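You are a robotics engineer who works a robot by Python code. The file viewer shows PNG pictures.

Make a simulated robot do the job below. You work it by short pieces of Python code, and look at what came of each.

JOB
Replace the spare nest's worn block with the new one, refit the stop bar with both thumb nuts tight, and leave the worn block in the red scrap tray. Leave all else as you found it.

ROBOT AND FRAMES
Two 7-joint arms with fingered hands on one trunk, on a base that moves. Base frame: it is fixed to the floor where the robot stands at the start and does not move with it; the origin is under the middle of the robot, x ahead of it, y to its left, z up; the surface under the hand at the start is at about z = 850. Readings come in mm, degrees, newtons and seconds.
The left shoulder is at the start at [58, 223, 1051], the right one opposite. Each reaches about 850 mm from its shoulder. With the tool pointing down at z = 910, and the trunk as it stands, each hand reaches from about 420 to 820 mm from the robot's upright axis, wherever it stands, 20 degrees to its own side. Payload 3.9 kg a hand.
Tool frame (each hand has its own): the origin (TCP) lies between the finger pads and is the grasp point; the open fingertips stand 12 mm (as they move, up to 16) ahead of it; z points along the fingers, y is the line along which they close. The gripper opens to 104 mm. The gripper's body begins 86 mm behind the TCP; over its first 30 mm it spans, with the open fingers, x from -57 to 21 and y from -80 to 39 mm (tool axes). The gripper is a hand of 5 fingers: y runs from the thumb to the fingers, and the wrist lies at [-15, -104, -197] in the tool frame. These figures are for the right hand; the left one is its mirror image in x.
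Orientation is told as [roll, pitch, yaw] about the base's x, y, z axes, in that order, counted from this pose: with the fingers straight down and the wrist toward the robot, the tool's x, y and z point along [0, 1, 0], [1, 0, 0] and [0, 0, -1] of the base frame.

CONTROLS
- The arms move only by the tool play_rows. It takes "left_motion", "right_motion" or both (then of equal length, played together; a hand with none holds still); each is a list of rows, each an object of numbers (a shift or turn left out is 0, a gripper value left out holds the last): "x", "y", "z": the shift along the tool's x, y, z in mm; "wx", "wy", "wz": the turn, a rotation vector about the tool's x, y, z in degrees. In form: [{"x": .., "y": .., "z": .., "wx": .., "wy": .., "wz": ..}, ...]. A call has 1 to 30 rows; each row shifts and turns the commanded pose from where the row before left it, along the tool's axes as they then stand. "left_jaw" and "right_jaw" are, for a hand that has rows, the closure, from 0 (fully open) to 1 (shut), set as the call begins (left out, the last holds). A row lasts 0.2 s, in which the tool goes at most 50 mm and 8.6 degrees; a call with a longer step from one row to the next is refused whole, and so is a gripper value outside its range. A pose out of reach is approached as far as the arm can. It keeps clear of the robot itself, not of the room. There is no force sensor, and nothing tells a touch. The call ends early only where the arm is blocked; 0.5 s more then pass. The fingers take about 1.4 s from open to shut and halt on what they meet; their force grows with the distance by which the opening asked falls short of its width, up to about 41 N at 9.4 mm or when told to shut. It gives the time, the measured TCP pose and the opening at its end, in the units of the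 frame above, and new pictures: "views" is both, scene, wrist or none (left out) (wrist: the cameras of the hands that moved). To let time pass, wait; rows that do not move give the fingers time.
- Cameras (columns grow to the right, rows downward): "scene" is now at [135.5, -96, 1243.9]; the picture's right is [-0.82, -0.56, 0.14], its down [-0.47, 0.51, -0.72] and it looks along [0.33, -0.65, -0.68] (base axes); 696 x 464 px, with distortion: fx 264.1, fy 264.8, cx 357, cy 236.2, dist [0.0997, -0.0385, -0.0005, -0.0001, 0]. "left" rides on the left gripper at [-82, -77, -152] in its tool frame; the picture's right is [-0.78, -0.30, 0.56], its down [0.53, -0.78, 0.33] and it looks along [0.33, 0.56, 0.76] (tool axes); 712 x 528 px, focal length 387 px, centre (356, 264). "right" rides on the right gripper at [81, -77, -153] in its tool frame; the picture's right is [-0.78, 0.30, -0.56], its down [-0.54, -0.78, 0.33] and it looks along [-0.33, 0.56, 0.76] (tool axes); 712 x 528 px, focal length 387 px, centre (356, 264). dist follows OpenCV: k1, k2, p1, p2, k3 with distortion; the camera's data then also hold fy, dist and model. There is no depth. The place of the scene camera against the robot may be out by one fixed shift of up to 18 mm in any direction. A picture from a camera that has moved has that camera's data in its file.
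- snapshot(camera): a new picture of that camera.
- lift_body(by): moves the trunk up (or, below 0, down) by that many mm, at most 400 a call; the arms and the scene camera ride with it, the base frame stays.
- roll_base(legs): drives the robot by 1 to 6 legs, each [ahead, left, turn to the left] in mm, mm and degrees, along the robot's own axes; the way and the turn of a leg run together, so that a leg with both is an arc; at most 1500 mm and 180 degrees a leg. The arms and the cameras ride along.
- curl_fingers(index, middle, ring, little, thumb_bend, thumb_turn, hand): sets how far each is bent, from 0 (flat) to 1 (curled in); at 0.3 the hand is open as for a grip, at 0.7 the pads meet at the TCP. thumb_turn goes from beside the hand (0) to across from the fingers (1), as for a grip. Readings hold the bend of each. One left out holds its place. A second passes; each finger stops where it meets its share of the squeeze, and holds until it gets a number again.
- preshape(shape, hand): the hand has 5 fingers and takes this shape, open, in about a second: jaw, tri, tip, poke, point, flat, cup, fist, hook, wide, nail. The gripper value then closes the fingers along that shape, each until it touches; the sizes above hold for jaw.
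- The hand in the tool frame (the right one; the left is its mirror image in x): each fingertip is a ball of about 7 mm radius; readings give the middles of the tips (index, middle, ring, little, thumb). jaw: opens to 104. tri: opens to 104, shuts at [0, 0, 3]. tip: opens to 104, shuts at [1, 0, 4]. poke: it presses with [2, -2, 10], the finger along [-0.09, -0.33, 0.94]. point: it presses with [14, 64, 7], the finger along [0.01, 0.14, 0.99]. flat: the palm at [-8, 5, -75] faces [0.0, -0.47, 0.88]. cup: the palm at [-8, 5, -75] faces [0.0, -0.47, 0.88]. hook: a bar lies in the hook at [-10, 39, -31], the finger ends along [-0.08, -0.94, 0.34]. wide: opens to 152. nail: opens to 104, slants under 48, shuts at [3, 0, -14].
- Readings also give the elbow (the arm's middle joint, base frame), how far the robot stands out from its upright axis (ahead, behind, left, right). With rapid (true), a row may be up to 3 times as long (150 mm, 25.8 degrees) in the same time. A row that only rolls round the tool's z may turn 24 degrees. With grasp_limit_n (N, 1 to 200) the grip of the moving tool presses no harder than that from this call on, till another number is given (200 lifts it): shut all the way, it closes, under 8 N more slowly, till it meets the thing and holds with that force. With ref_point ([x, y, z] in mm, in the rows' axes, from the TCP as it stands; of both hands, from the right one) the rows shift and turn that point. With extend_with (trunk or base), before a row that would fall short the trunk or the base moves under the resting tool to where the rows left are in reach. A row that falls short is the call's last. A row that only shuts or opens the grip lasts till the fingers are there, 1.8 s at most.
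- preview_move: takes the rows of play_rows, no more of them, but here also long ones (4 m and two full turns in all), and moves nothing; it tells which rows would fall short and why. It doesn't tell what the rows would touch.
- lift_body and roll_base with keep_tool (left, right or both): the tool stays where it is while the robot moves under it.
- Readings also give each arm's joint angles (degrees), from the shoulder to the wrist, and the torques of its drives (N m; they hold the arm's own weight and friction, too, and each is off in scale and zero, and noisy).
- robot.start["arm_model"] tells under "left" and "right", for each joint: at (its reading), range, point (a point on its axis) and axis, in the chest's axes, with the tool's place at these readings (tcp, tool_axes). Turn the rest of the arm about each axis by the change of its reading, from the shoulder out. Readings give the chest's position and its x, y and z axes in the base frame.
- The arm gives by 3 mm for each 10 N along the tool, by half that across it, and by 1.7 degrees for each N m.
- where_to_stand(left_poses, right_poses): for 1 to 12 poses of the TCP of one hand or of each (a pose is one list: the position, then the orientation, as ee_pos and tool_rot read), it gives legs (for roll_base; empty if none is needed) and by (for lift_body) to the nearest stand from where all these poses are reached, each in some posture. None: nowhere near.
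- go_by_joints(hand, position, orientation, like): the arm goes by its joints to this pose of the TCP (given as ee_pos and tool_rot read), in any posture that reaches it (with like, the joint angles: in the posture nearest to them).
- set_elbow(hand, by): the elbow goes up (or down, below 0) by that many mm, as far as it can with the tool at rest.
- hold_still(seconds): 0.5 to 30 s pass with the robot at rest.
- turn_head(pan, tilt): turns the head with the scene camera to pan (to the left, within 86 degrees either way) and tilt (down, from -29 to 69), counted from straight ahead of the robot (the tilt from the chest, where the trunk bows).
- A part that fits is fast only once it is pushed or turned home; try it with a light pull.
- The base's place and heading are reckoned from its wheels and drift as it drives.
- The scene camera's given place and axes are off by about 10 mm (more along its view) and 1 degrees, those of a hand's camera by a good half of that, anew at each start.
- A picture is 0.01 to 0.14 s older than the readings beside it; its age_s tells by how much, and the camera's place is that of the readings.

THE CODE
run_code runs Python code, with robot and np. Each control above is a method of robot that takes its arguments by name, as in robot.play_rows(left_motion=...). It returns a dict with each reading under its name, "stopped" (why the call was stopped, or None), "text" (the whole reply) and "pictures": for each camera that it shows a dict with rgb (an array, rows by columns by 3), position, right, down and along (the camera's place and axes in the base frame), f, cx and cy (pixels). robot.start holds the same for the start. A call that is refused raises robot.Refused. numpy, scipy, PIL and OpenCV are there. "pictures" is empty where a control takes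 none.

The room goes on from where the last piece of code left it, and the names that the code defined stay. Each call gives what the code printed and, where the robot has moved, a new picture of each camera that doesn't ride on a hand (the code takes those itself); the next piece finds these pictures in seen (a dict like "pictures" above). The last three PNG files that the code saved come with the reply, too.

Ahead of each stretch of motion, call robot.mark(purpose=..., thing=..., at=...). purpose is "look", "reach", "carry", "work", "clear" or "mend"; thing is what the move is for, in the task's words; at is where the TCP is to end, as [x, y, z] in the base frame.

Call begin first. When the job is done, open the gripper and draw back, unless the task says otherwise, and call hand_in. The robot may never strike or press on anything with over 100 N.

Request:
begin()

```text
The code runs in /workdir/runs/start0.
t: 0.0
left_ee_pos: [501.8, -65.1, 1090.1]
left_tool_rot: [0.1, 0.1, 0.0]
left_width: 103.7
left_shape: jaw
left_bend: [0.3, 0.3, 0.3, 0.3, 0.3, 0.97]
left_fingertips: [[-5.9, 58.6, 2.9], [11.2, 59.0, 4.1], [27.9, 60.1, -0.5], [42.9, 56.9, -18.0], [-0.2, -59.4, 1.8]]
left_joint angles: [112.9, 1.6, -61.3, 84.9, 61.6, -113.0, 71.3]
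left_joint torques: [23.01, 0.19, 9.03, 2.51, -0.92, -0.11, 0.22]
left_elbow: [376.9, 217.3, 1134.2]
right_ee_pos: [338.0, -373.4, 1035.3]
right_tool_rot: [0.1, 0.1, 0.1]
right_width: 103.8
right_shape: jaw
right_bend: [0.3, 0.3, 0.3, 0.3, 0.3, 0.97]
right_fingertips: [[5.6, 58.0, 3.1], [-10.5, 58.7, 3.1], [-29.5, 59.5, -0.3], [-42.8, 57.2, -18.9], [0.4, -59.5, 2.2]]
right_joint angles: [2.6, 85.6, 54.9, 130.4, -85.4, 100.2, -142.7]
right_joint torques: [4.16, 11.48, 4.86, -1.64, -0.34, -0.56, -0.03]
right_elbow: [68.9, -550.0, 1041.1]
trunk travel left (down, up): [-175.0, 216.0]
robot x, y, heading: [1.3, 1.9, -0.3]
stands out: [576.0, 424.0, 286.0, 622.0]
chest position: [19.3, -2.4, 1057.6]
chest axes: [[0.9858, 0.0004, -0.1677], [0.0, 1.0, 0.0022], [0.1677, -0.0022, 0.9858]]
head pan, tilt: [-56.0, 37.9]
at 0 s; pictures: scene
```

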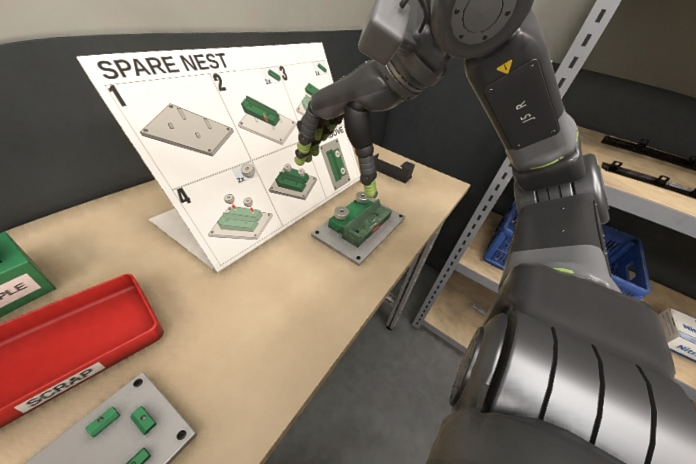

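```python
from PIL import Image
import numpy as np, cv2, json
print(robot.start.keys())
print(robot.start['text'])
print(json.dumps(robot.start['arm_model'],default=str)[:3000])
def save(p,name,scale=2,crop=None):
    im=Image.fromarray(p['rgb'])
    if crop: im=im.crop(crop)
    im=im.resize((int(im.width*scale),int(im.height*scale)),Image.LANCZOS)
    im.save(name)
P={}
for c in ['scene','left','right']:
    r=robot.snapshot(camera=c)
    P[c]=r['pictures'][c]
    print({k:v for k,v in P[c].items() if k!='rgb'})
    save(P[c],c+'0.png',2)
```

```text
dict_keys(['stopped', 'text', 't', 'left_ee_pos', 'left_tool_rot', 'left_width', 'left_shape', 'left_bend', 'left_fingertips', 'left_joint angles', 'left_joint torques', 'left_elbow', 'right_ee_pos', 'right_tool_rot', 'right_width', 'right_shape', 'right_bend', 'right_fingertips', 'right_joint angles', 'right_joint torques', 'right_elbow', 'trunk travel left (down, up)', 'robot x, y, heading', 'stands out', 'chest position', 'chest axes', 'head pan, tilt', 'pictures', 'arm_model'])
t: 0.0
left_ee_pos: [501.8, -65.1, 1090.1]
left_tool_rot: [0.1, 0.1, 0.0]
left_width: 103.7
left_shape: jaw
left_bend: [0.3, 0.3, 0.3, 0.3, 0.3, 0.97]
left_fingertips: [[-5.9, 58.6, 2.9], [11.2, 59.0, 4.1], [27.9, 60.1, -0.5], [42.9, 56.9, -18.0], [-0.2, -59.4, 1.8]]
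left_joint angles: [112.9, 1.6, -61.3, 84.9, 61.6, -113.0, 71.3]
left_joint torques: [23.01, 0.19, 9.03, 2.51, -0.92, -0.11, 0.22]
left_elbow: [376.9, 217.3, 1134.2]
right_ee_pos: [338.0, -373.4, 1035.3]
right_tool_rot: [0.1, 0.1, 0.1]
right_width: 103.8
right_shape: jaw
right_bend: [0.3, 0.3, 0.3, 0.3, 0.3, 0.97]
right_fingertips: [[5.6, 58.0, 3.1], [-10.5, 58.7, 3.1], [-29.5, 59.5, -0.3], [-42.8, 57.2, -18.9], [0.4, -59.5, 2.2]]
right_joint angles: [2.6, 85.6, 54.9, 130.4, -85.4, 100.2, -142.7]
right_joint torques: [4.16, 11.48, 4.86, -1.64, -0.34, -0.56, -0.03]
right_elbow: [68.9, -550.0, 1041.1]
trunk travel left (down, up): [-175.0, 216.0]
robot x, y, heading: [1.3, 1.9, -0.3]
stands out: [576.0, 424.0, 286.0, 622.0]
chest position: [19.3, -2.4, 1057.6]
chest axes: [[0.9858, 0.0004, -0.1677], [0.0, 1.0, 0.0022], [0.1677, -0.0022, 0.9858]]
head pan, tilt: [-56.0, 37.9]
{"left": {"at": [112.94, 1.61, -61.33, 84.86, 61.6, -113.04, 71.3], "range": [[-66.0, 170.0], [-23.0, 147.0], [-147.0, 147.0], [2.0, 144.0], [-164.0, 164.0], [-115.0, 115.0], [-172.0, 172.0]], "point": [[38.8, 155.9, 0.1], [38.8, 225.4, 0.0], [129.2, 228.2, 38.4], [336.9, 217.3, 137.0], [347.6, 135.2, 191.0], [330.8, -43.6, 291.0], [370.8, -43.8, 253.3]], "axis": [[-0.0004, -1.0, 0.0022], [-0.3908, 0.0022, 0.9205], [-0.9201, -0.0287, -0.3905], [0.3551, -0.4815, -0.8013], [0.082, 0.8699, -0.4864], [-0.6503, -0.3232, -0.6875], [-0.7271, 0.0025, 0.6865]], "slides": [false, false, false, false, false, false, false], "tcp": [466.8, -59.3, 114.1], "tool_axes": [[0.0, 1.0, -0.0036], [0.9859, 0.0006, 0.1675], [0.1675, -0.0036, -0.9859]]}, "right": {"at": [2.57, 85.61, 54.87, 130.38, -85.38, 100.23, -142.67], "range": [[-66.0, 170.0], [-23.0, 147.0], [-147.0, 147.0], [2.0, 144.0], [-164.0, 164.0], [-115.0, 115.0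], [-172.0, 172.0]], "point": [[38.7, -151.2, 0.8], [38.6, -220.7, 1.0], [38.9, -318.7, -6.3], [50.4, -548.6, -6.6], [96.8, -506.6, 69.9], [180.6, -383.3, 211.5], [220.6, -383.3, 173.7]], "axis": [[-0.0004, -1.0, 0.0022], [-0.9989, 0.0003, -0.0459], [0.0031, -0.9972, -0.0743], [-0.8433, -0.0426, 0.5358], [0.4074, 0.5996, 0.6889], [-0.4174, 0.7931, -0.4436], [0.727, -0.0014, -0.6866]], "slides": [false, false, false, false, false, false, false], "tcp": [316.6, -368.7, 34.5], "tool_axes": [[-0.0013, 1.0, -0.0034], [0.9859, 0.0019, 0.1674], [0.1674, -0.0031, -0.9859]]}}
{'position': array([ 135.5,  -96. , 1243.9]), 'right': array([-0.8172, -0.5596,  0.1377]), 'down': array([-0.4709,  0.5107, -0.7193]), 'along': array([ 0.3322, -0.6527, -0.6809]), 'f': 264.1, 'cx': 357.0, 'cy': 236.2, 'fy': 264.8, 'dist': array([ 0.0997, -0.0385, -0.0005, -0.0001,  0.    ]), 'model': 'radial', 'age_s': 0.048}
{'position': array([ 422.3, -146.2, 1240.6]), 'right': array([-0.2962, -0.7761, -0.5567]), 'down': array([-0.778 ,  0.5342, -0.3308]), 'along': array([ 0.5541,  0.3351, -0.762 ]), 'f': 386.7, 'cx': 356.0, 'cy': 264.0, 'age_s': 0.035}
{'position': array([ 263.5, -293. , 1188.6]), 'right': array([ 0.298 , -0.7759,  0.5561]), 'down': array([-0.7758, -0.5363, -0.3326]), 'along': array([ 0.5563, -0.3324, -0.7616]), 'f': 386.7, 'cx': 356.0, 'cy': 264.0, 'age_s': 0.042}
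at 0 s; pictures: scene0.png, left0.png, right0.png
```

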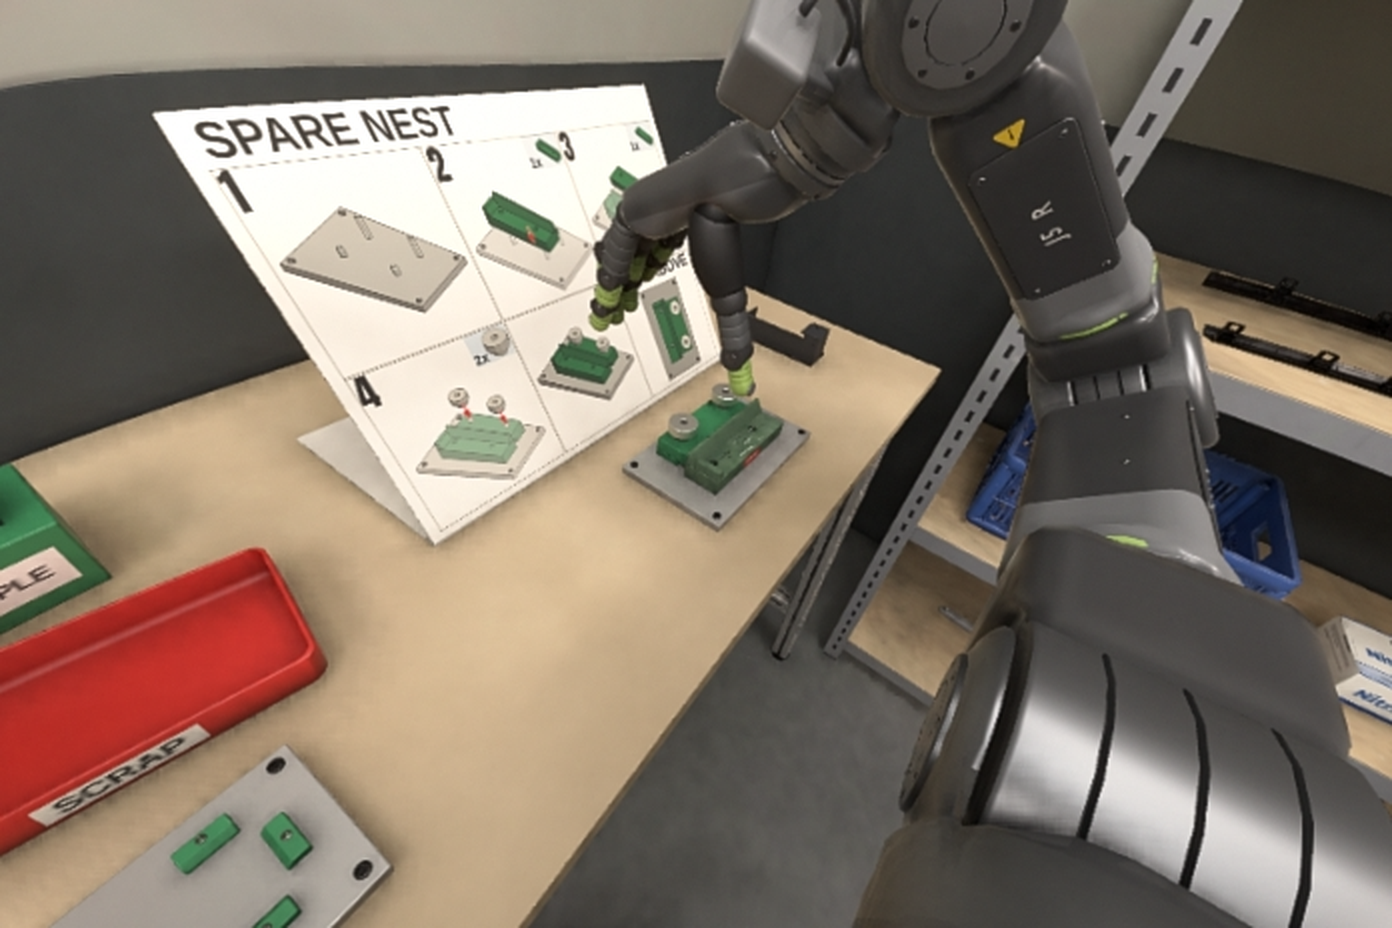

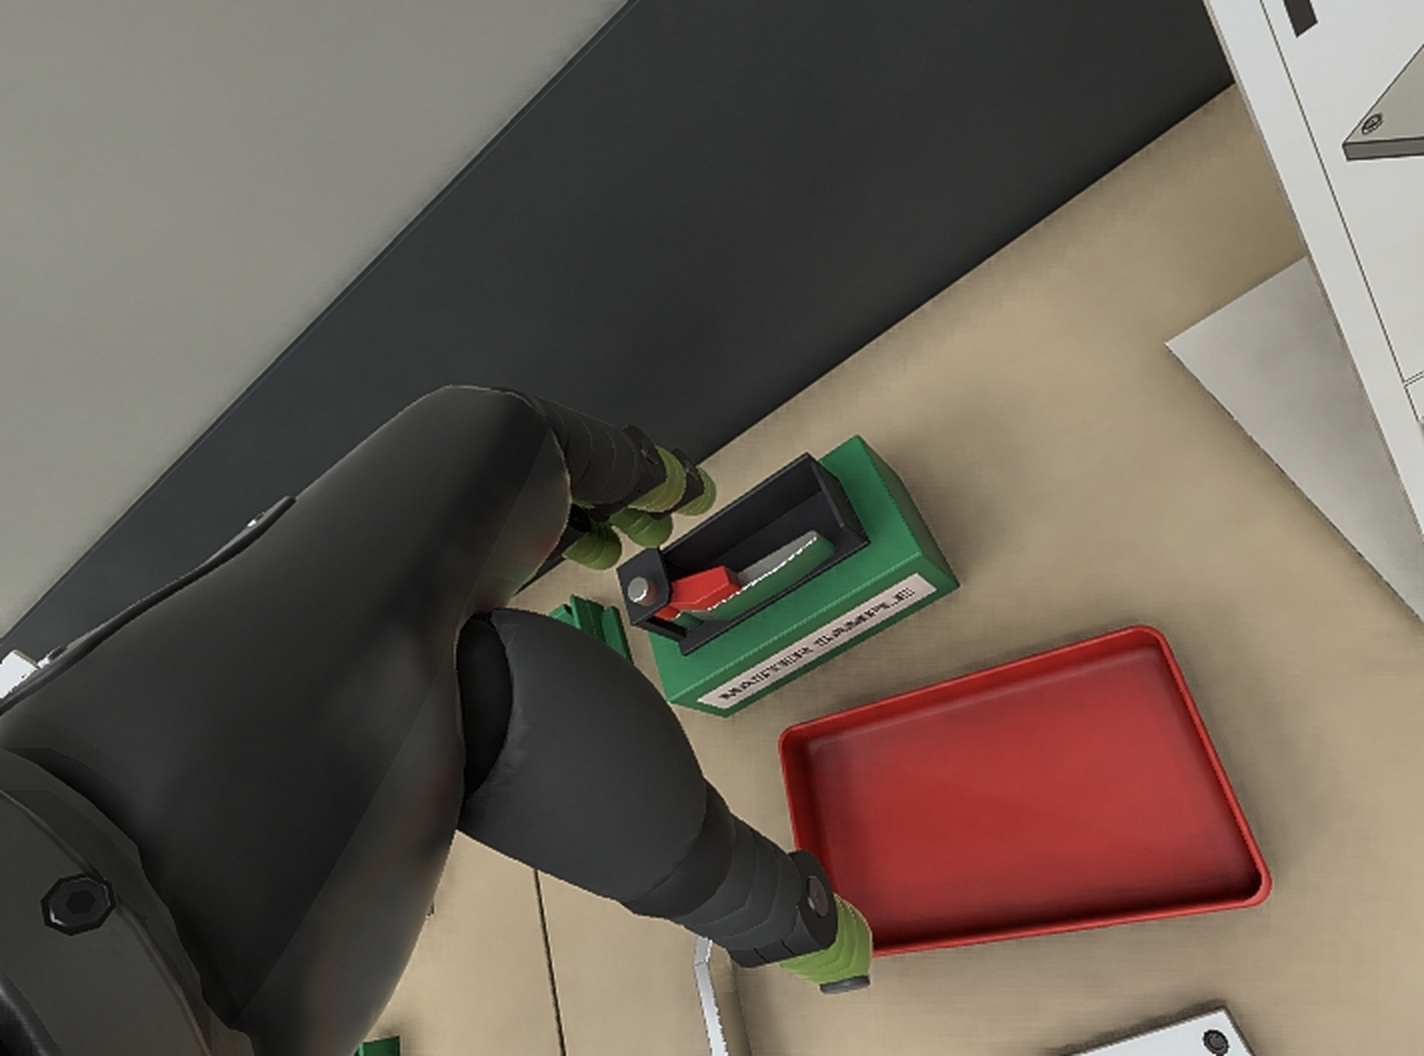

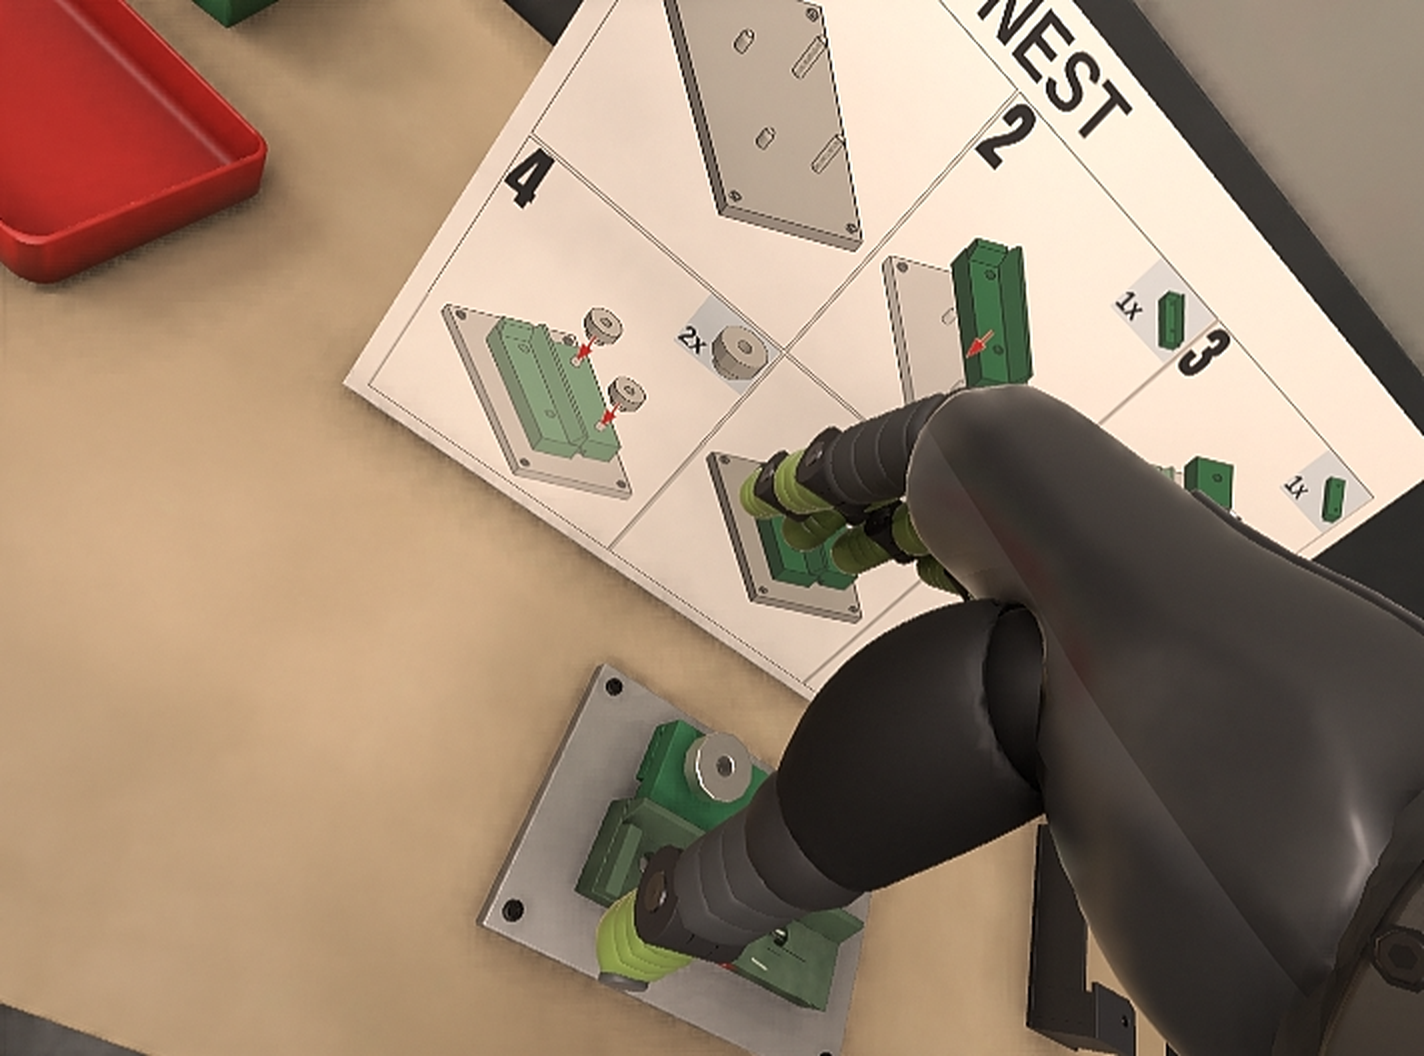

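```python
save(P['scene'],'a.png',8,(290,170,430,280))
save(P['scene'],'b.png',5,(70,30,370,280))
save(P['right'],'c.png',4,(160,0,712,320))
```

```text
at 0 s; pictures: a.png, b.png
```

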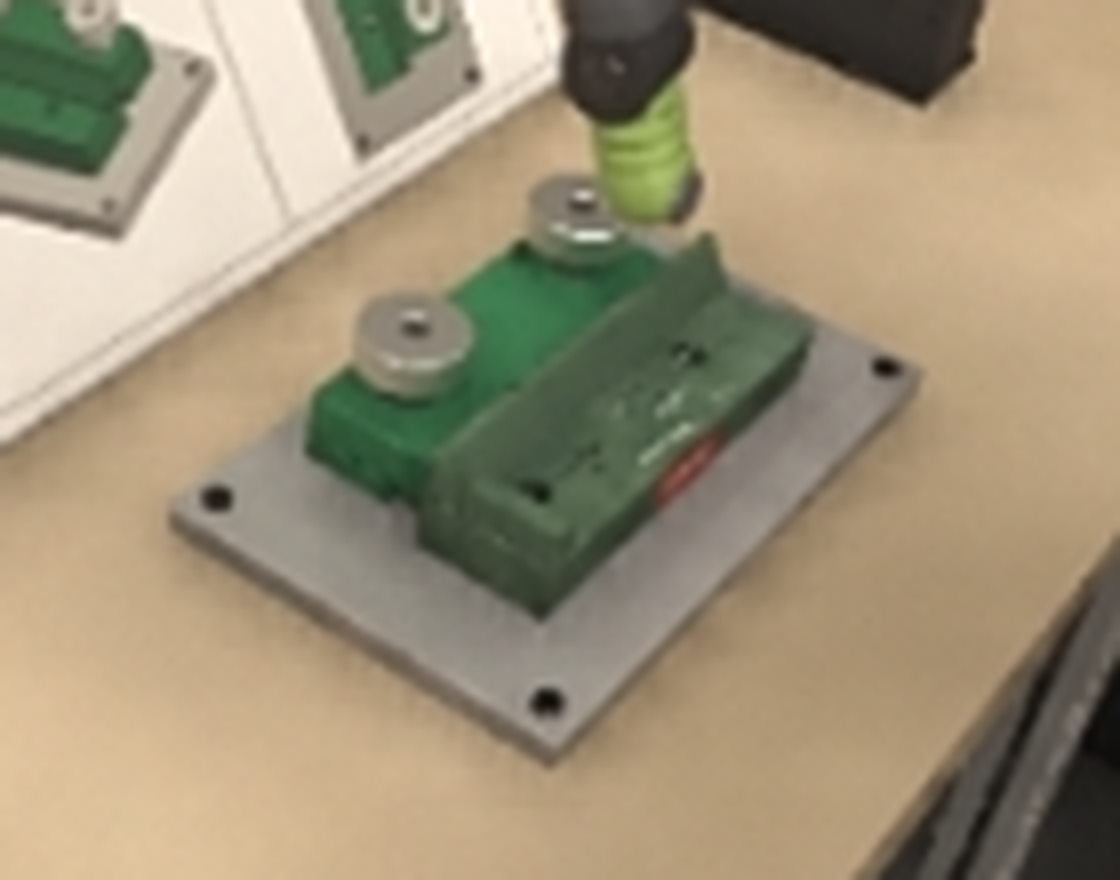

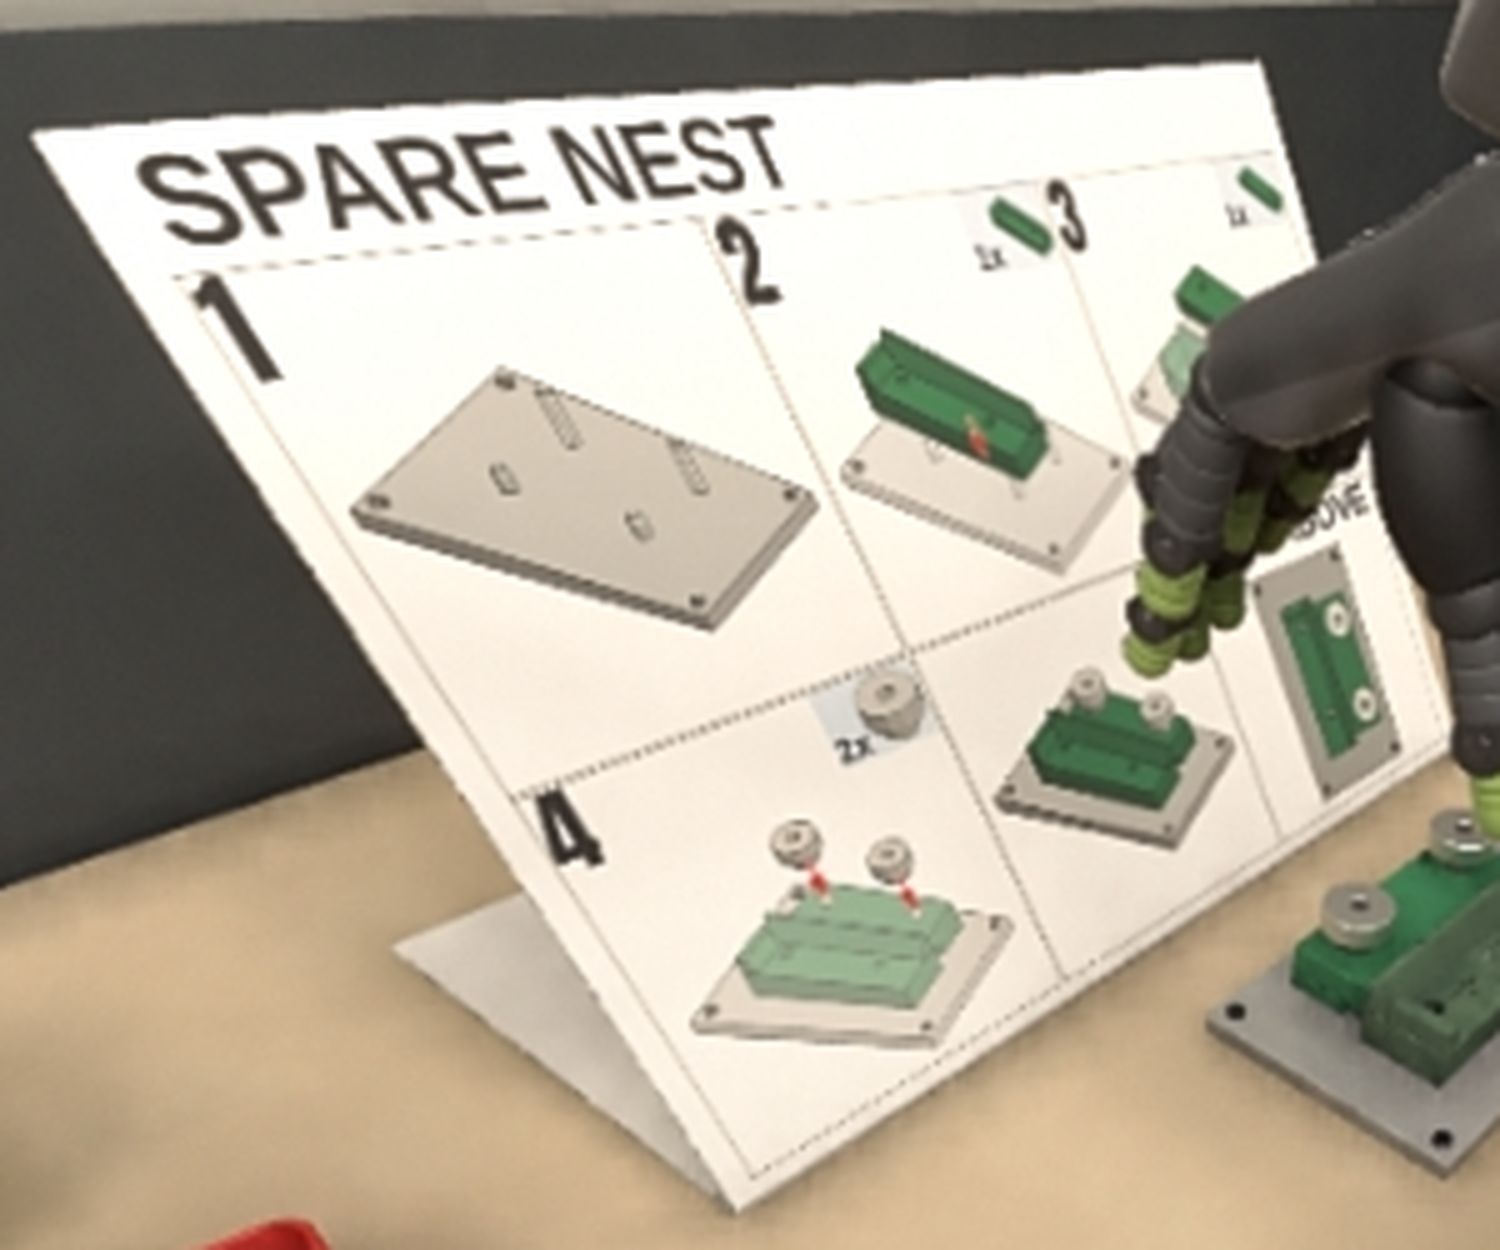

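```python
robot.mark(purpose="look", thing="new block and bench", at=[338,-373,1035])
r=robot.turn_head(pan=5,tilt=40)
print(r['text'])
P['s1']=r['pictures']['scene']
print({k:v for k,v in P['s1'].items() if k!='rgb'})
save(P['s1'],'a.png',2)
```

```text
t: 1.7
left_ee_pos: [501.8, -64.6, 1089.9]
left_tool_rot: [0.1, 0.1, 0.0]
left_width: 103.7
left_shape: jaw
left_bend: [0.3, 0.3, 0.3, 0.3, 0.3, 0.97]
left_fingertips: [[-5.9, 58.6, 2.9], [11.2, 59.0, 4.1], [27.9, 60.1, -0.5], [42.9, 56.9, -18.0], [-0.2, -59.4, 1.8]]
left_joint angles: [112.9, 1.7, -61.3, 84.9, 61.6, -113.1, 71.2]
left_joint torques: [22.92, 0.88, 8.62, 1.87, -1.0, -0.06, 0.23]
left_elbow: [376.9, 217.3, 1134.2]
right_ee_pos: [338.3, -373.2, 1035.5]
right_tool_rot: [0.1, 0.1, 0.1]
right_width: 103.8
right_shape: jaw
right_bend: [0.3, 0.3, 0.3, 0.3, 0.3, 0.97]
right_fingertips: [[5.6, 58.0, 3.1], [-10.5, 58.7, 3.1], [-29.5, 59.5, -0.3], [-42.8, 57.2, -18.9], [0.4, -59.5, 2.2]]
right_joint angles: [2.6, 85.7, 54.8, 130.3, -85.3, 100.2, -142.6]
right_joint torques: [3.92, 11.37, 4.85, -1.74, -0.35, -0.57, 0.0]
right_elbow: [68.9, -550.0, 1041.1]
trunk travel left (down, up): [-175.0, 216.0]
robot x, y, heading: [1.3, 1.9, -0.3]
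stands out: [576.0, 424.0, 286.0, 622.0]
chest position: [19.3, -2.3, 1057.6]
chest axes: [[0.9858, 0.0004, -0.1677], [0.0, 1.0, 0.0022], [0.1677, -0.0022, 0.9858]]
head pan, tilt: [5.0, 40.1]
{'position': array([ 181.,    7., 1232.]), 'right': array([ 0.0861, -0.9961, -0.0168]), 'down': array([-0.7608, -0.0549, -0.6467]), 'along': array([ 0.6432,  0.0685, -0.7626]), 'f': 264.1, 'cx': 357.0, 'cy': 236.2, 'fy': 264.8, 'dist': array([ 0.0997, -0.0385, -0.0005, -0.0001,  0.    ]), 'model': 'radial', 'age_s': 0.028}
at 2 s; pictures: scene, a.png
```

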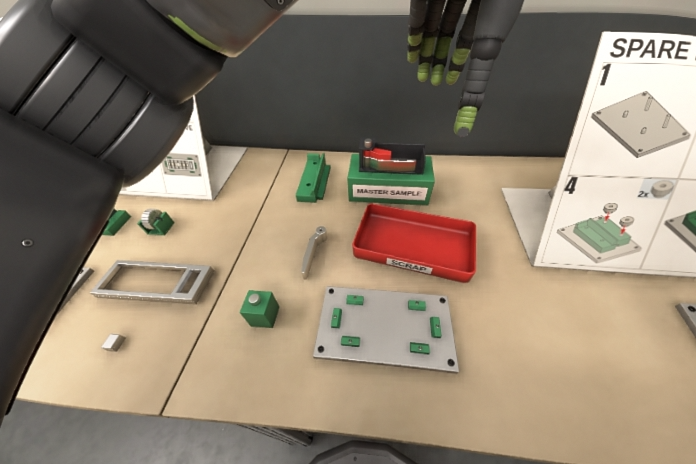

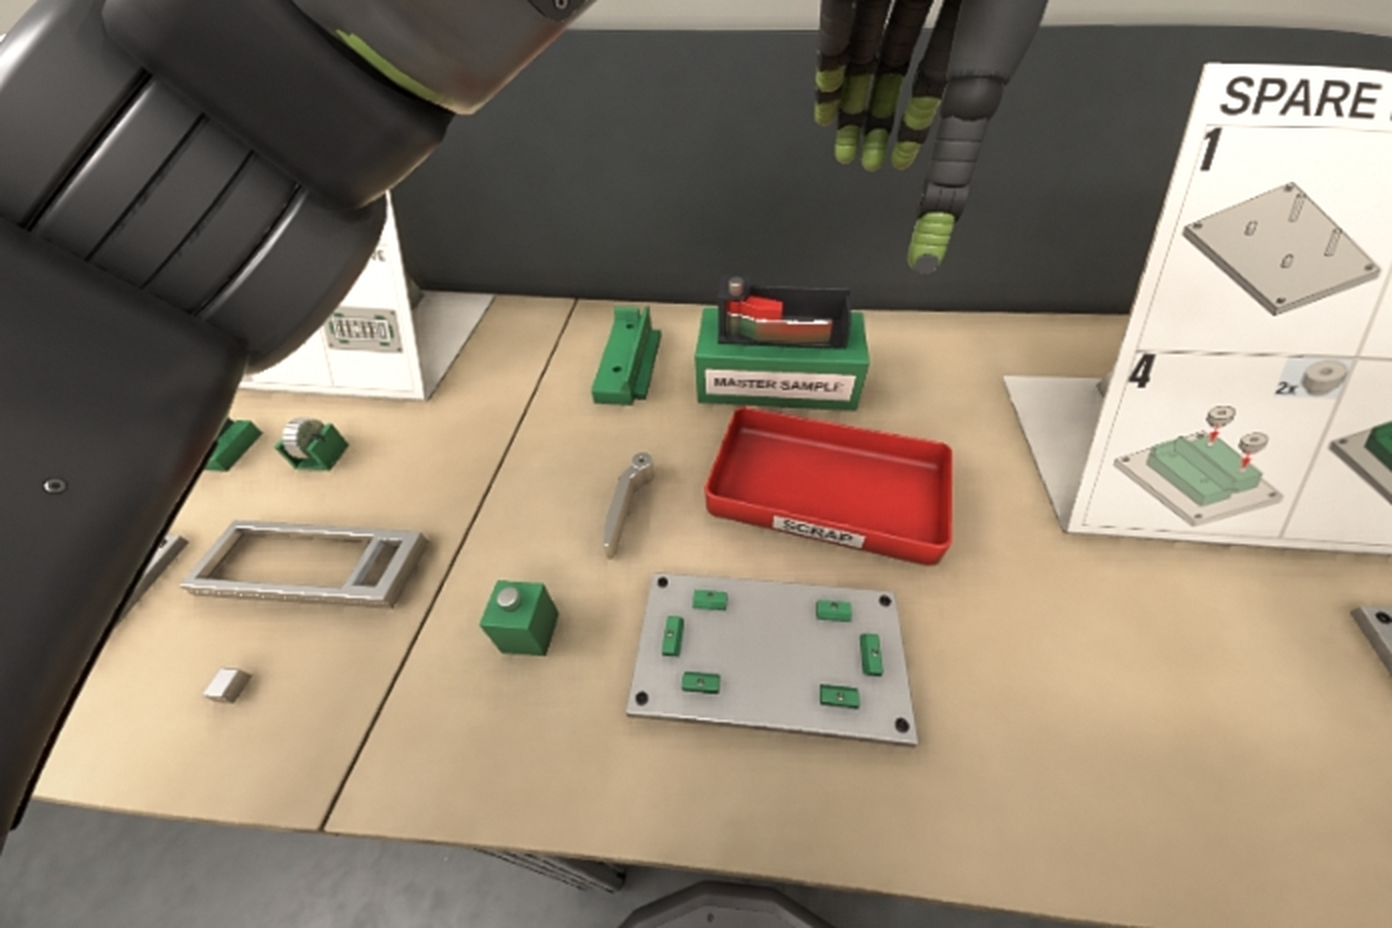

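View /workdir/runs/start0/c.png

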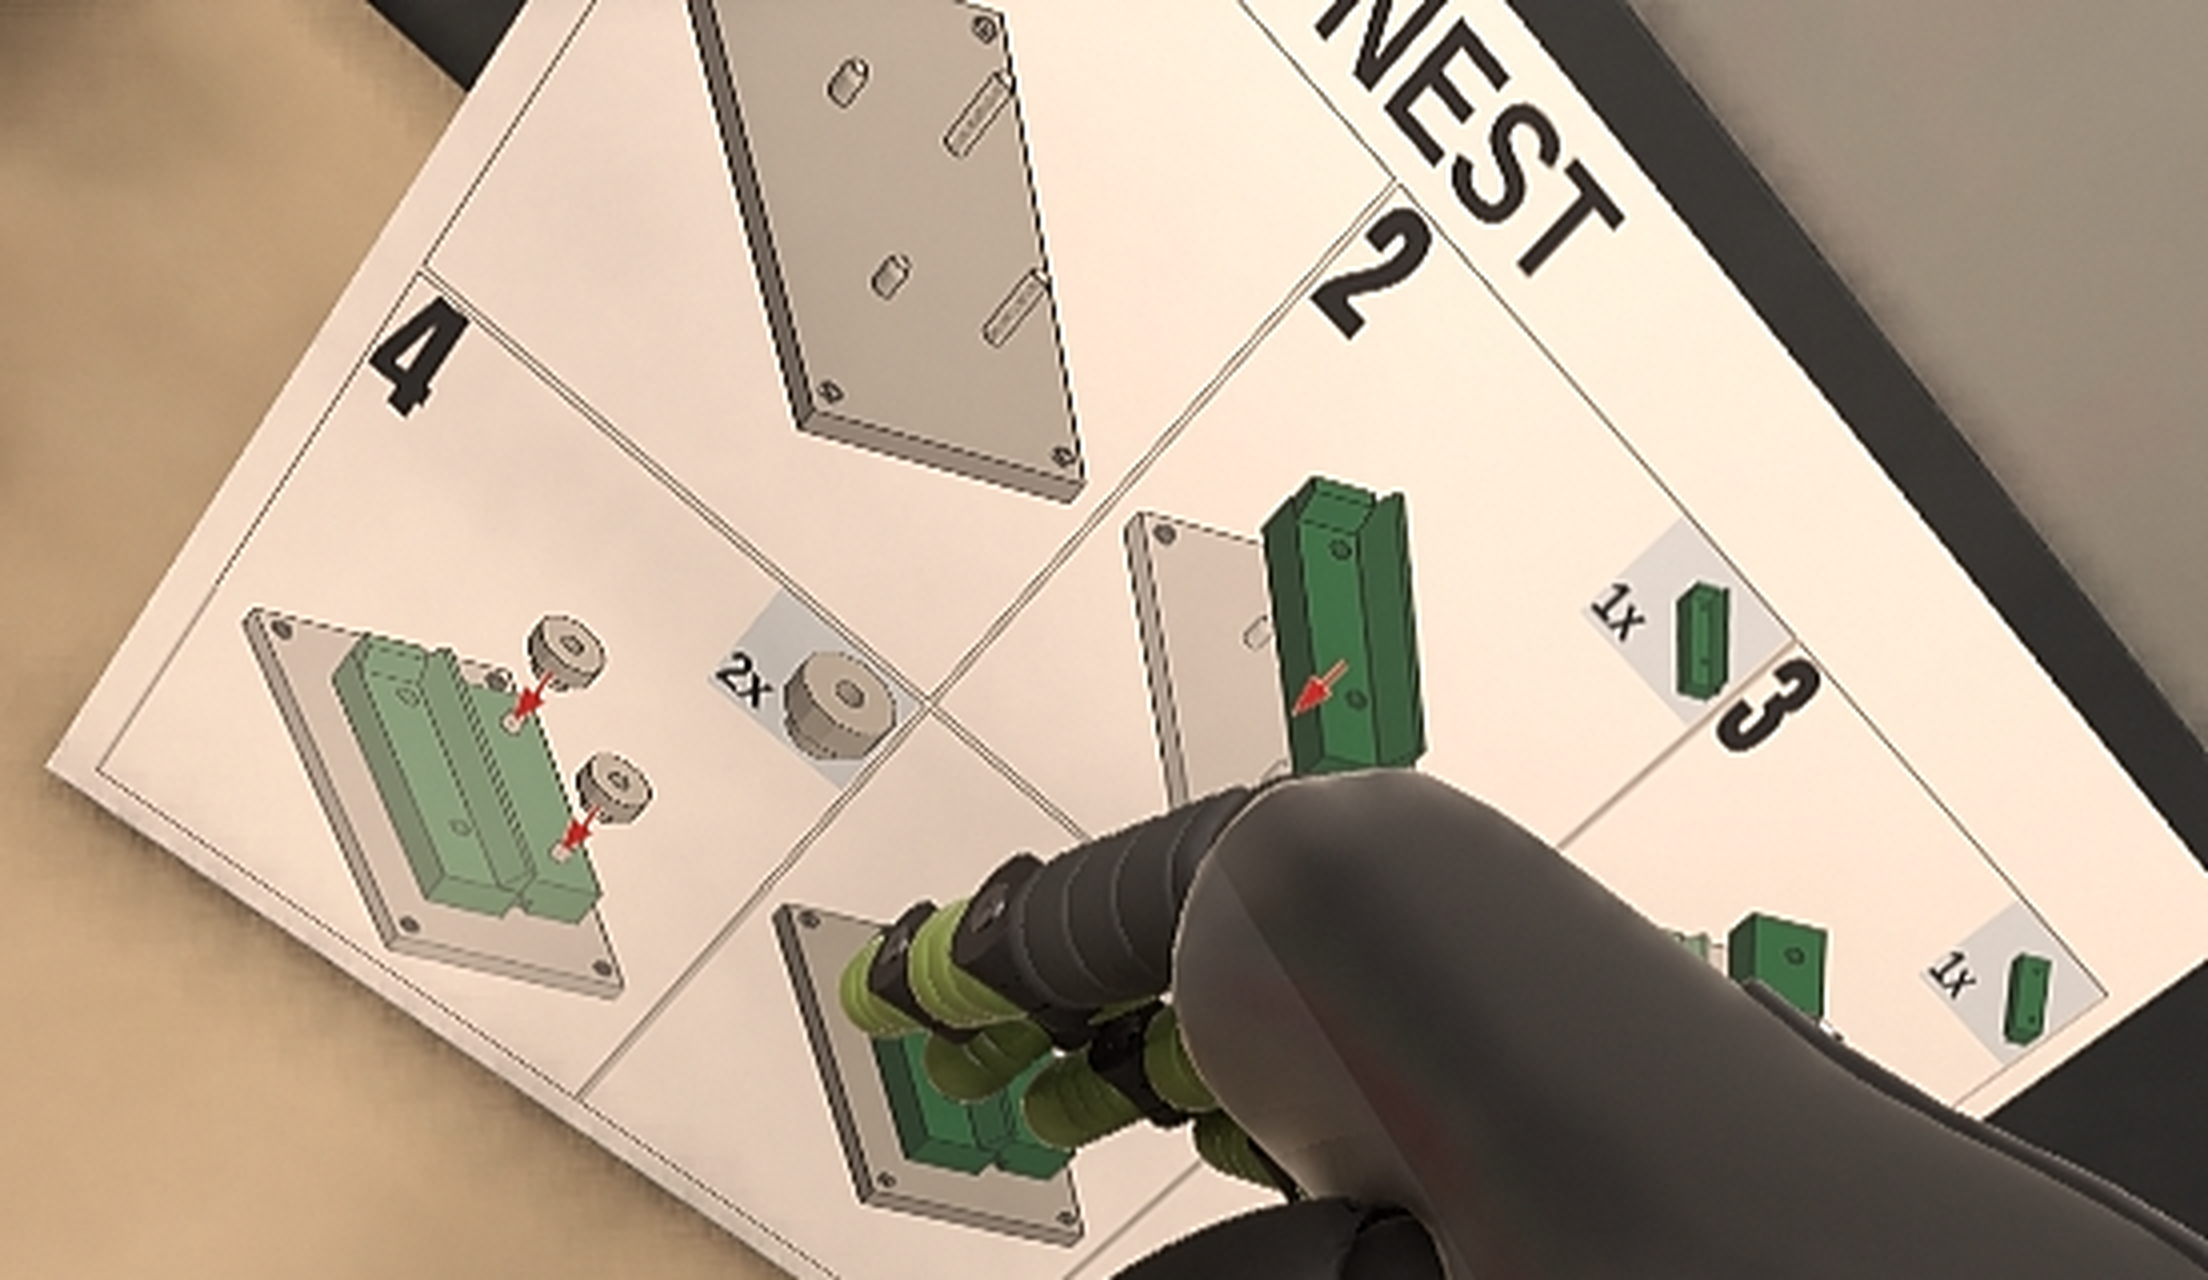

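```python
from scipy.spatial.transform import Rotation as Rot
np.set_printoptions(precision=1,suppress=True,linewidth=160)
def Kd(p):
    K=np.array([[p['f'],0,p['cx']],[0,p.get('fy',p['f']),p['cy']],[0,0,1.]])
    d=np.array(p.get('dist',np.zeros(5)),float)
    return K,d
def Rc(p):
    M=np.array([p['right'],p['down'],p['along']],float).T
    u,s,vt=np.linalg.svd(M); return u@vt
def ray(p,u,v):
    K,d=Kd(p)
    xy=cv2.undistortPointsIter(np.array([[[u,v]]],float),K,d,None,None,(3,100,1e-9))[0,0]
    w=Rc(p)@np.array([xy[0],xy[1],1.]); return np.array(p['position'],float),w/np.linalg.norm(w)
def onz(p,u,v,z):
    o,w=ray(p,u,v); return o+w*(z-o[2])/w[2]
def proj(p,X):
    K,d=Kd(p); X=np.atleast_2d(np.array(X,float))
    c=(X-np.array(p['position']))@Rc(p)
    return cv2.projectPoints(c,np.zeros(3),np.zeros(3),K,d)[0][:,0]
def tri(obs):
    A=np.zeros((3,3));b=np.zeros(3)
    for p,u,v in obs:
        o,w=ray(p,u,v);M=np.eye(3)-np.outer(w,w);A+=M;b+=M@o
    X=np.linalg.solve(A,b)
    return X,[np.linalg.norm(np.cross(X-ray(p,u,v)[0],ray(p,u,v)[1])) for p,u,v in obs]
s=P['scene'];rr=P['right'];s1=P['s1']
def A(x,y): return (290+x/8-.5,170+y/8-.5)
print('hole back-left',tri([(s,*A(217,497)),(rr,614/2-.5,686/2-.5)]))
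print('hole front-left',tri([(s,*A(546,701)),(rr,513/2-.5,910/2-.5)]))
print('nut1',tri([(s,*A(415,327)),(rr,725/2-.5,766/2-.5)]))
for n,xy,z in [('FL',(546,701),860),('FR',(884,366),860),('BL',(217,497),860),('nut1',(415,327),900),('nut2',(583,205),900)]:
    print(n,onz(s,*A(*xy),z))
for n,xy in [('newblock near L',(594,402)),('near R',(634,403)),('farR',(660,335)),('tray1',(708,510)),('tray2',(945,562)),('edge1',(322,830)),('edge2',(1100,925)),('wall',(575,300)),('card',(1068,530))]:
    print(n,onz(s1,xy[0]/2,xy[1]/2,850))
for n,xy in [('cardL',(435,543)),('cardR',(720,368)),('edge',(525,925)),('edge corner',(940,370)),('black',(810,365))]:
    print(n,onz(s,xy[0]/2,xy[1]/2,850))
save(s1,'a.png',10,(280,140,360,220))
save(rr,'b.png',5,(220,310,480,528))
```

```text
hole back-left (array([ 396. , -418.7,  857.7]), [np.float64(0.06584740725245695), np.float64(0.06584740725245225)])
hole front-left (array([ 291.7, -417.9,  855.4]), [np.float64(2.521714882690115), np.float64(2.521714882690162)])
nut1 (array([ 370.1, -462.6,  904.4]), [np.float64(0.9453620900757522), np.float64(0.9453620900757405)])
FL [ 287.9 -415.7  860. ]
FR [ 286.5 -596.   860. ]
BL [ 394.4 -416.8  860. ]
nut1 [ 372.4 -467.9  900. ]
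nut2 [ 371.2 -546.8  900. ]
newblock near L [591.8 177.5 850. ]
near R [593.4 134.7 850. ]
farR [714.6 125.  850. ]
tray1 [459.   42.9 850. ]
tray2 [ 422.2 -153.3  850. ]
edge1 [212.8 247.3 850. ]
edge2 [ 207.6 -188.   850. ]
wall [780.3 245.4 850. ]
card [ 462.  -257.2  850. ]
cardL [ 457.9 -234.8  850. ]
cardR [ 439.6 -651.8  850. ]
edge [ 203.8 -110.4  850. ]
edge corner [ 199.  -892.6  850. ]
black [ 350.9 -755.9  850. ]
at 2 s; pictures: a.png, b.png
```

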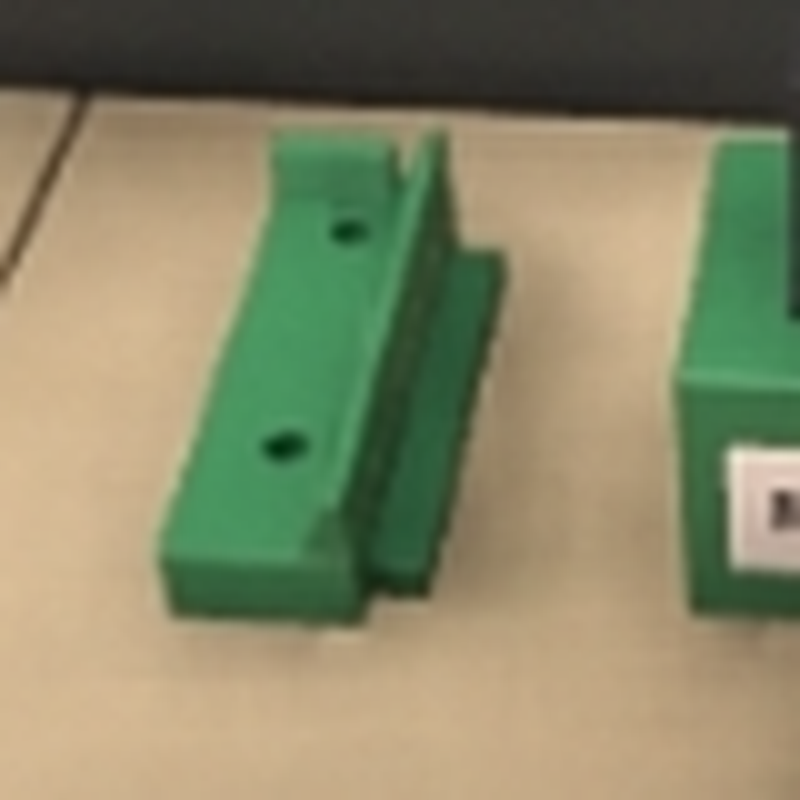

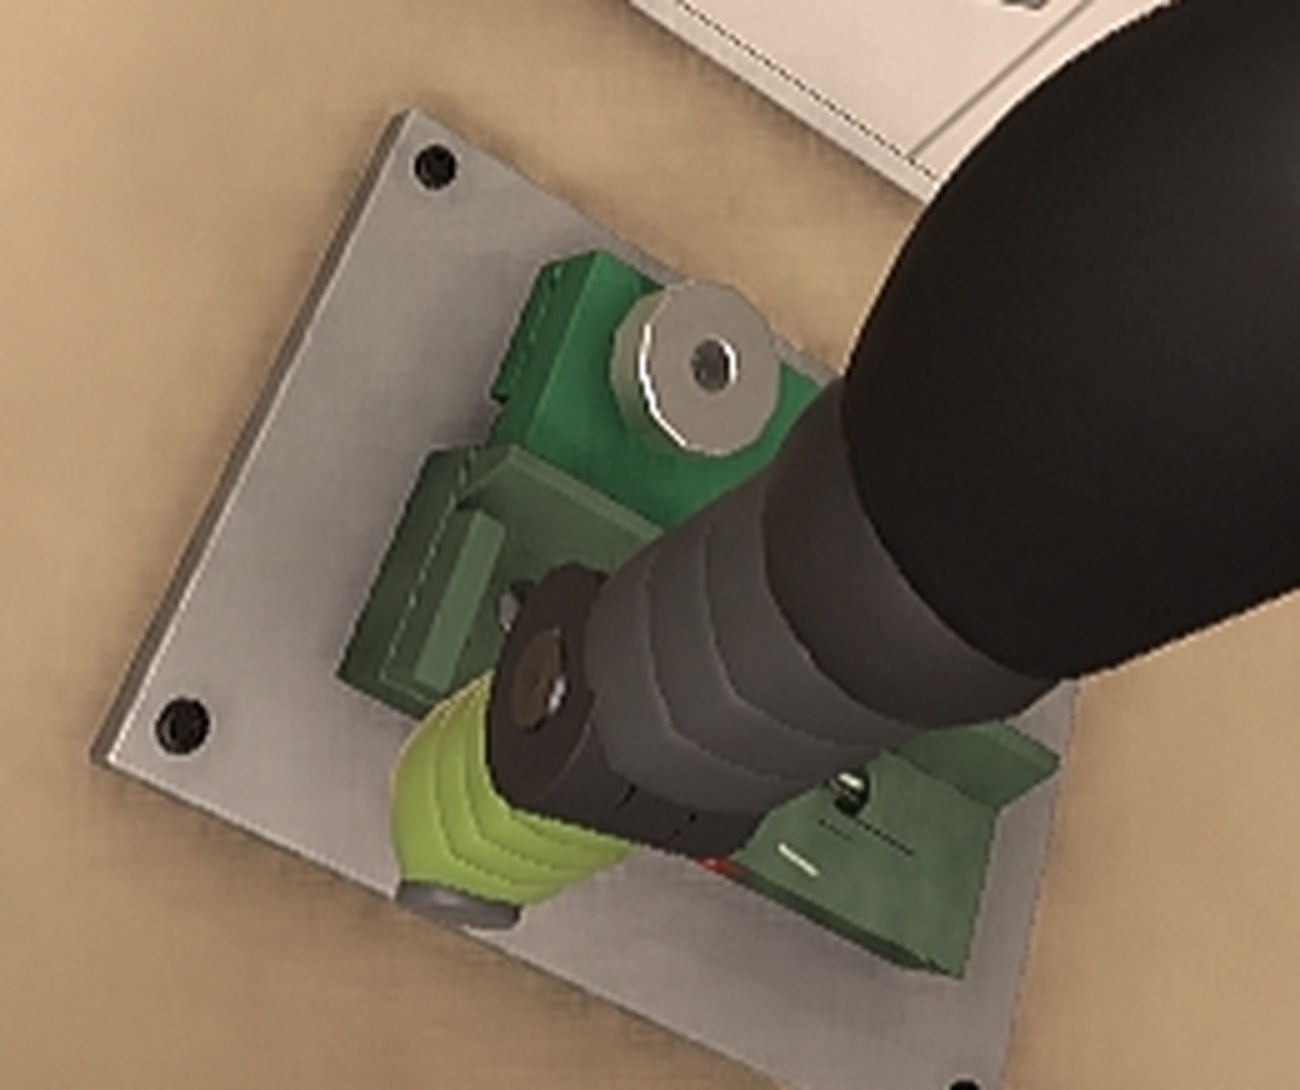

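```python
from scipy.optimize import least_squares
R0=np.array([[0,1,0],[1,0,0],[0,0,-1.]]).T
def Rt(rpy): return Rot.from_euler('xyz',rpy,degrees=True).as_matrix()@R0
AM=robot.start['arm_model']
def fk(h,q,ch):
    m=AM[h];R=np.eye(3);t=np.zeros(3);pts=[]
    for i in range(7):
        a=np.array(m['axis'][i]);a=a/np.linalg.norm(a);p=np.array(m['point'][i])
        pts.append(R@p+t)
        Ri=Rot.from_rotvec(a*np.radians(q[i]-m['at'][i])).as_matrix()
        t=R@(p-Ri@p)+t;R=R@Ri
    C=np.array(ch[1]).T;c=np.array(ch[0])
    return C@(R@np.array(m['tcp'])+t)+c, C@R@np.array(m['tool_axes']).T, np.array(pts)@C.T+c
ch0=(robot.start['chest position'],robot.start['chest axes'])
print(fk('right',AM['right']['at'],ch0))
def ik(h,pos,R,q0,ch,w=0.02):
    rg=np.array(AM[h]['range'])
    def f(q):
        p,Rr,_=fk(h,q,ch)
        return np.r_[p-pos,Rot.from_matrix(Rr@R.T).as_rotvec()*300,(q-q0)*w]
    s=least_squares(f,np.clip(q0,rg[:,0]+3.1,rg[:,1]-3.1),bounds=(rg[:,0]+3,rg[:,1]-3),max_nfev=60)
    return s.x,np.linalg.norm(s.fun[:6])
def rows_between(p0,Ra,p1,Rb,n):
    out=[];rv=Rot.from_matrix(Ra.T@Rb).as_rotvec()
    Rp=Ra;pp=np.array(p0,float)
    for i in range(1,n+1):
        Rn=Ra@Rot.from_rotvec(rv*i/n).as_matrix();pn=np.array(p0)+(np.array(p1)-np.array(p0))*i/n
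        d=Rp.T@(pn-pp);w=np.degrees(rv/n)
        out.append(dict(x=d[0],y=d[1],z=d[2],wx=w[0],wy=w[1],wz=w[2]));Rp=Rn;pp=pn
    return [{k:float(v) for k,v in o.items()} for o in out]
cur=r
for tgt in [(371,-463,900),(371,-545,900)]:
  for sg in (1,-1):
    rows=rows_between(cur['right_ee_pos'],Rt(cur['right_tool_rot']),tgt,Rt([0,0,0]),2)+[dict(wz=-sg*10.)]*24
    pv=robot.preview_move(right_motion=rows)
    print(tgt,sg,pv['text'])
```

```text
(array([ 337.2, -371. , 1037.7]), array([[-0.,  1., -0.],
       [ 1.,  0., -0.],
       [-0., -0., -1.]]), array([[  57.6, -153.6, 1051.6],
       [  57.5, -223.1, 1051.6],
       [  56.6, -321.1, 1044.2],
       [  67.9, -551. , 1041.4],
       [ 126.4, -509.1, 1109.2],
       [ 232.8, -386.1, 1235. ],
       [ 265.9, -386. , 1191. ]]))
(371, -463, 900) 1 right hand would fall short: row 3, 4, 5, 6, 7, 8, 9, 10, 11, 12, 13, 14, 15, 16, 17, 18, 19, 20, 21 (row 3: joint 7 at its end (1 is at the shoulder); short by 0.0 mm and 4.0 degrees; another posture of the arm reaches the last pose; with extend_with the robot looks for a place from which the rows are in reach)
right fingertips at the last pose, as now bent (base frame): [[347.0, -515.0, 898.0], [331.0, -508.0, 897.0], [317.0, -499.0, 901.0], [305.0, -490.0, 920.0], [400.0, -411.0, 899.0]]
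(371, -463, 900) -1 every row is in reach
right fingertips at the last pose, as now bent (base frame): [[336.0, -415.0, 898.0], [350.0, -406.0, 897.0], [365.0, -397.0, 901.0], [379.0, -391.0, 920.0], [400.0, -513.0, 899.0]]
(371, -545, 900) 1 right hand would fall short: row 2, 3, 4, 5, 6, 7, 8, 9, 10, 11, 12, 13, 14, 15, 16, 17, 18, 19, 20 (row 2: joint 7 at its end (1 is at the shoulder); short by 56.0 mm and 0.0 degrees; another posture of the arm reaches the last pose; with extend_with the robot looks for a place from which the rows are in reach)
right fingertips at the last pose, as now bent (base frame): [[347.0, -597.0, 898.0], [331.0, -590.0, 897.0], [317.0, -581.0, 901.0], [305.0, -572.0, 920.0], [400.0, -493.0, 899.0]]
(371, -545, 900) -1 right hand would fall short: row 2, 3 (row 2: joint 7 at its end (1 is at the shoulder); short by 56.0 mm and 0.0 degrees; another posture of the arm reaches the last pose; with extend_with the robot looks for a place from which the rows are in reach)
right fingertips at the last pose, as now bent (base frame): [[336.0, -497.0, 898.0], [350.0, -488.0, 897.0], [365.0, -479.0, 901.0], [379.0, -473.0, 920.0], [400.0, -595.0, 899.0]]
at 2 s; pictures: scene
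```

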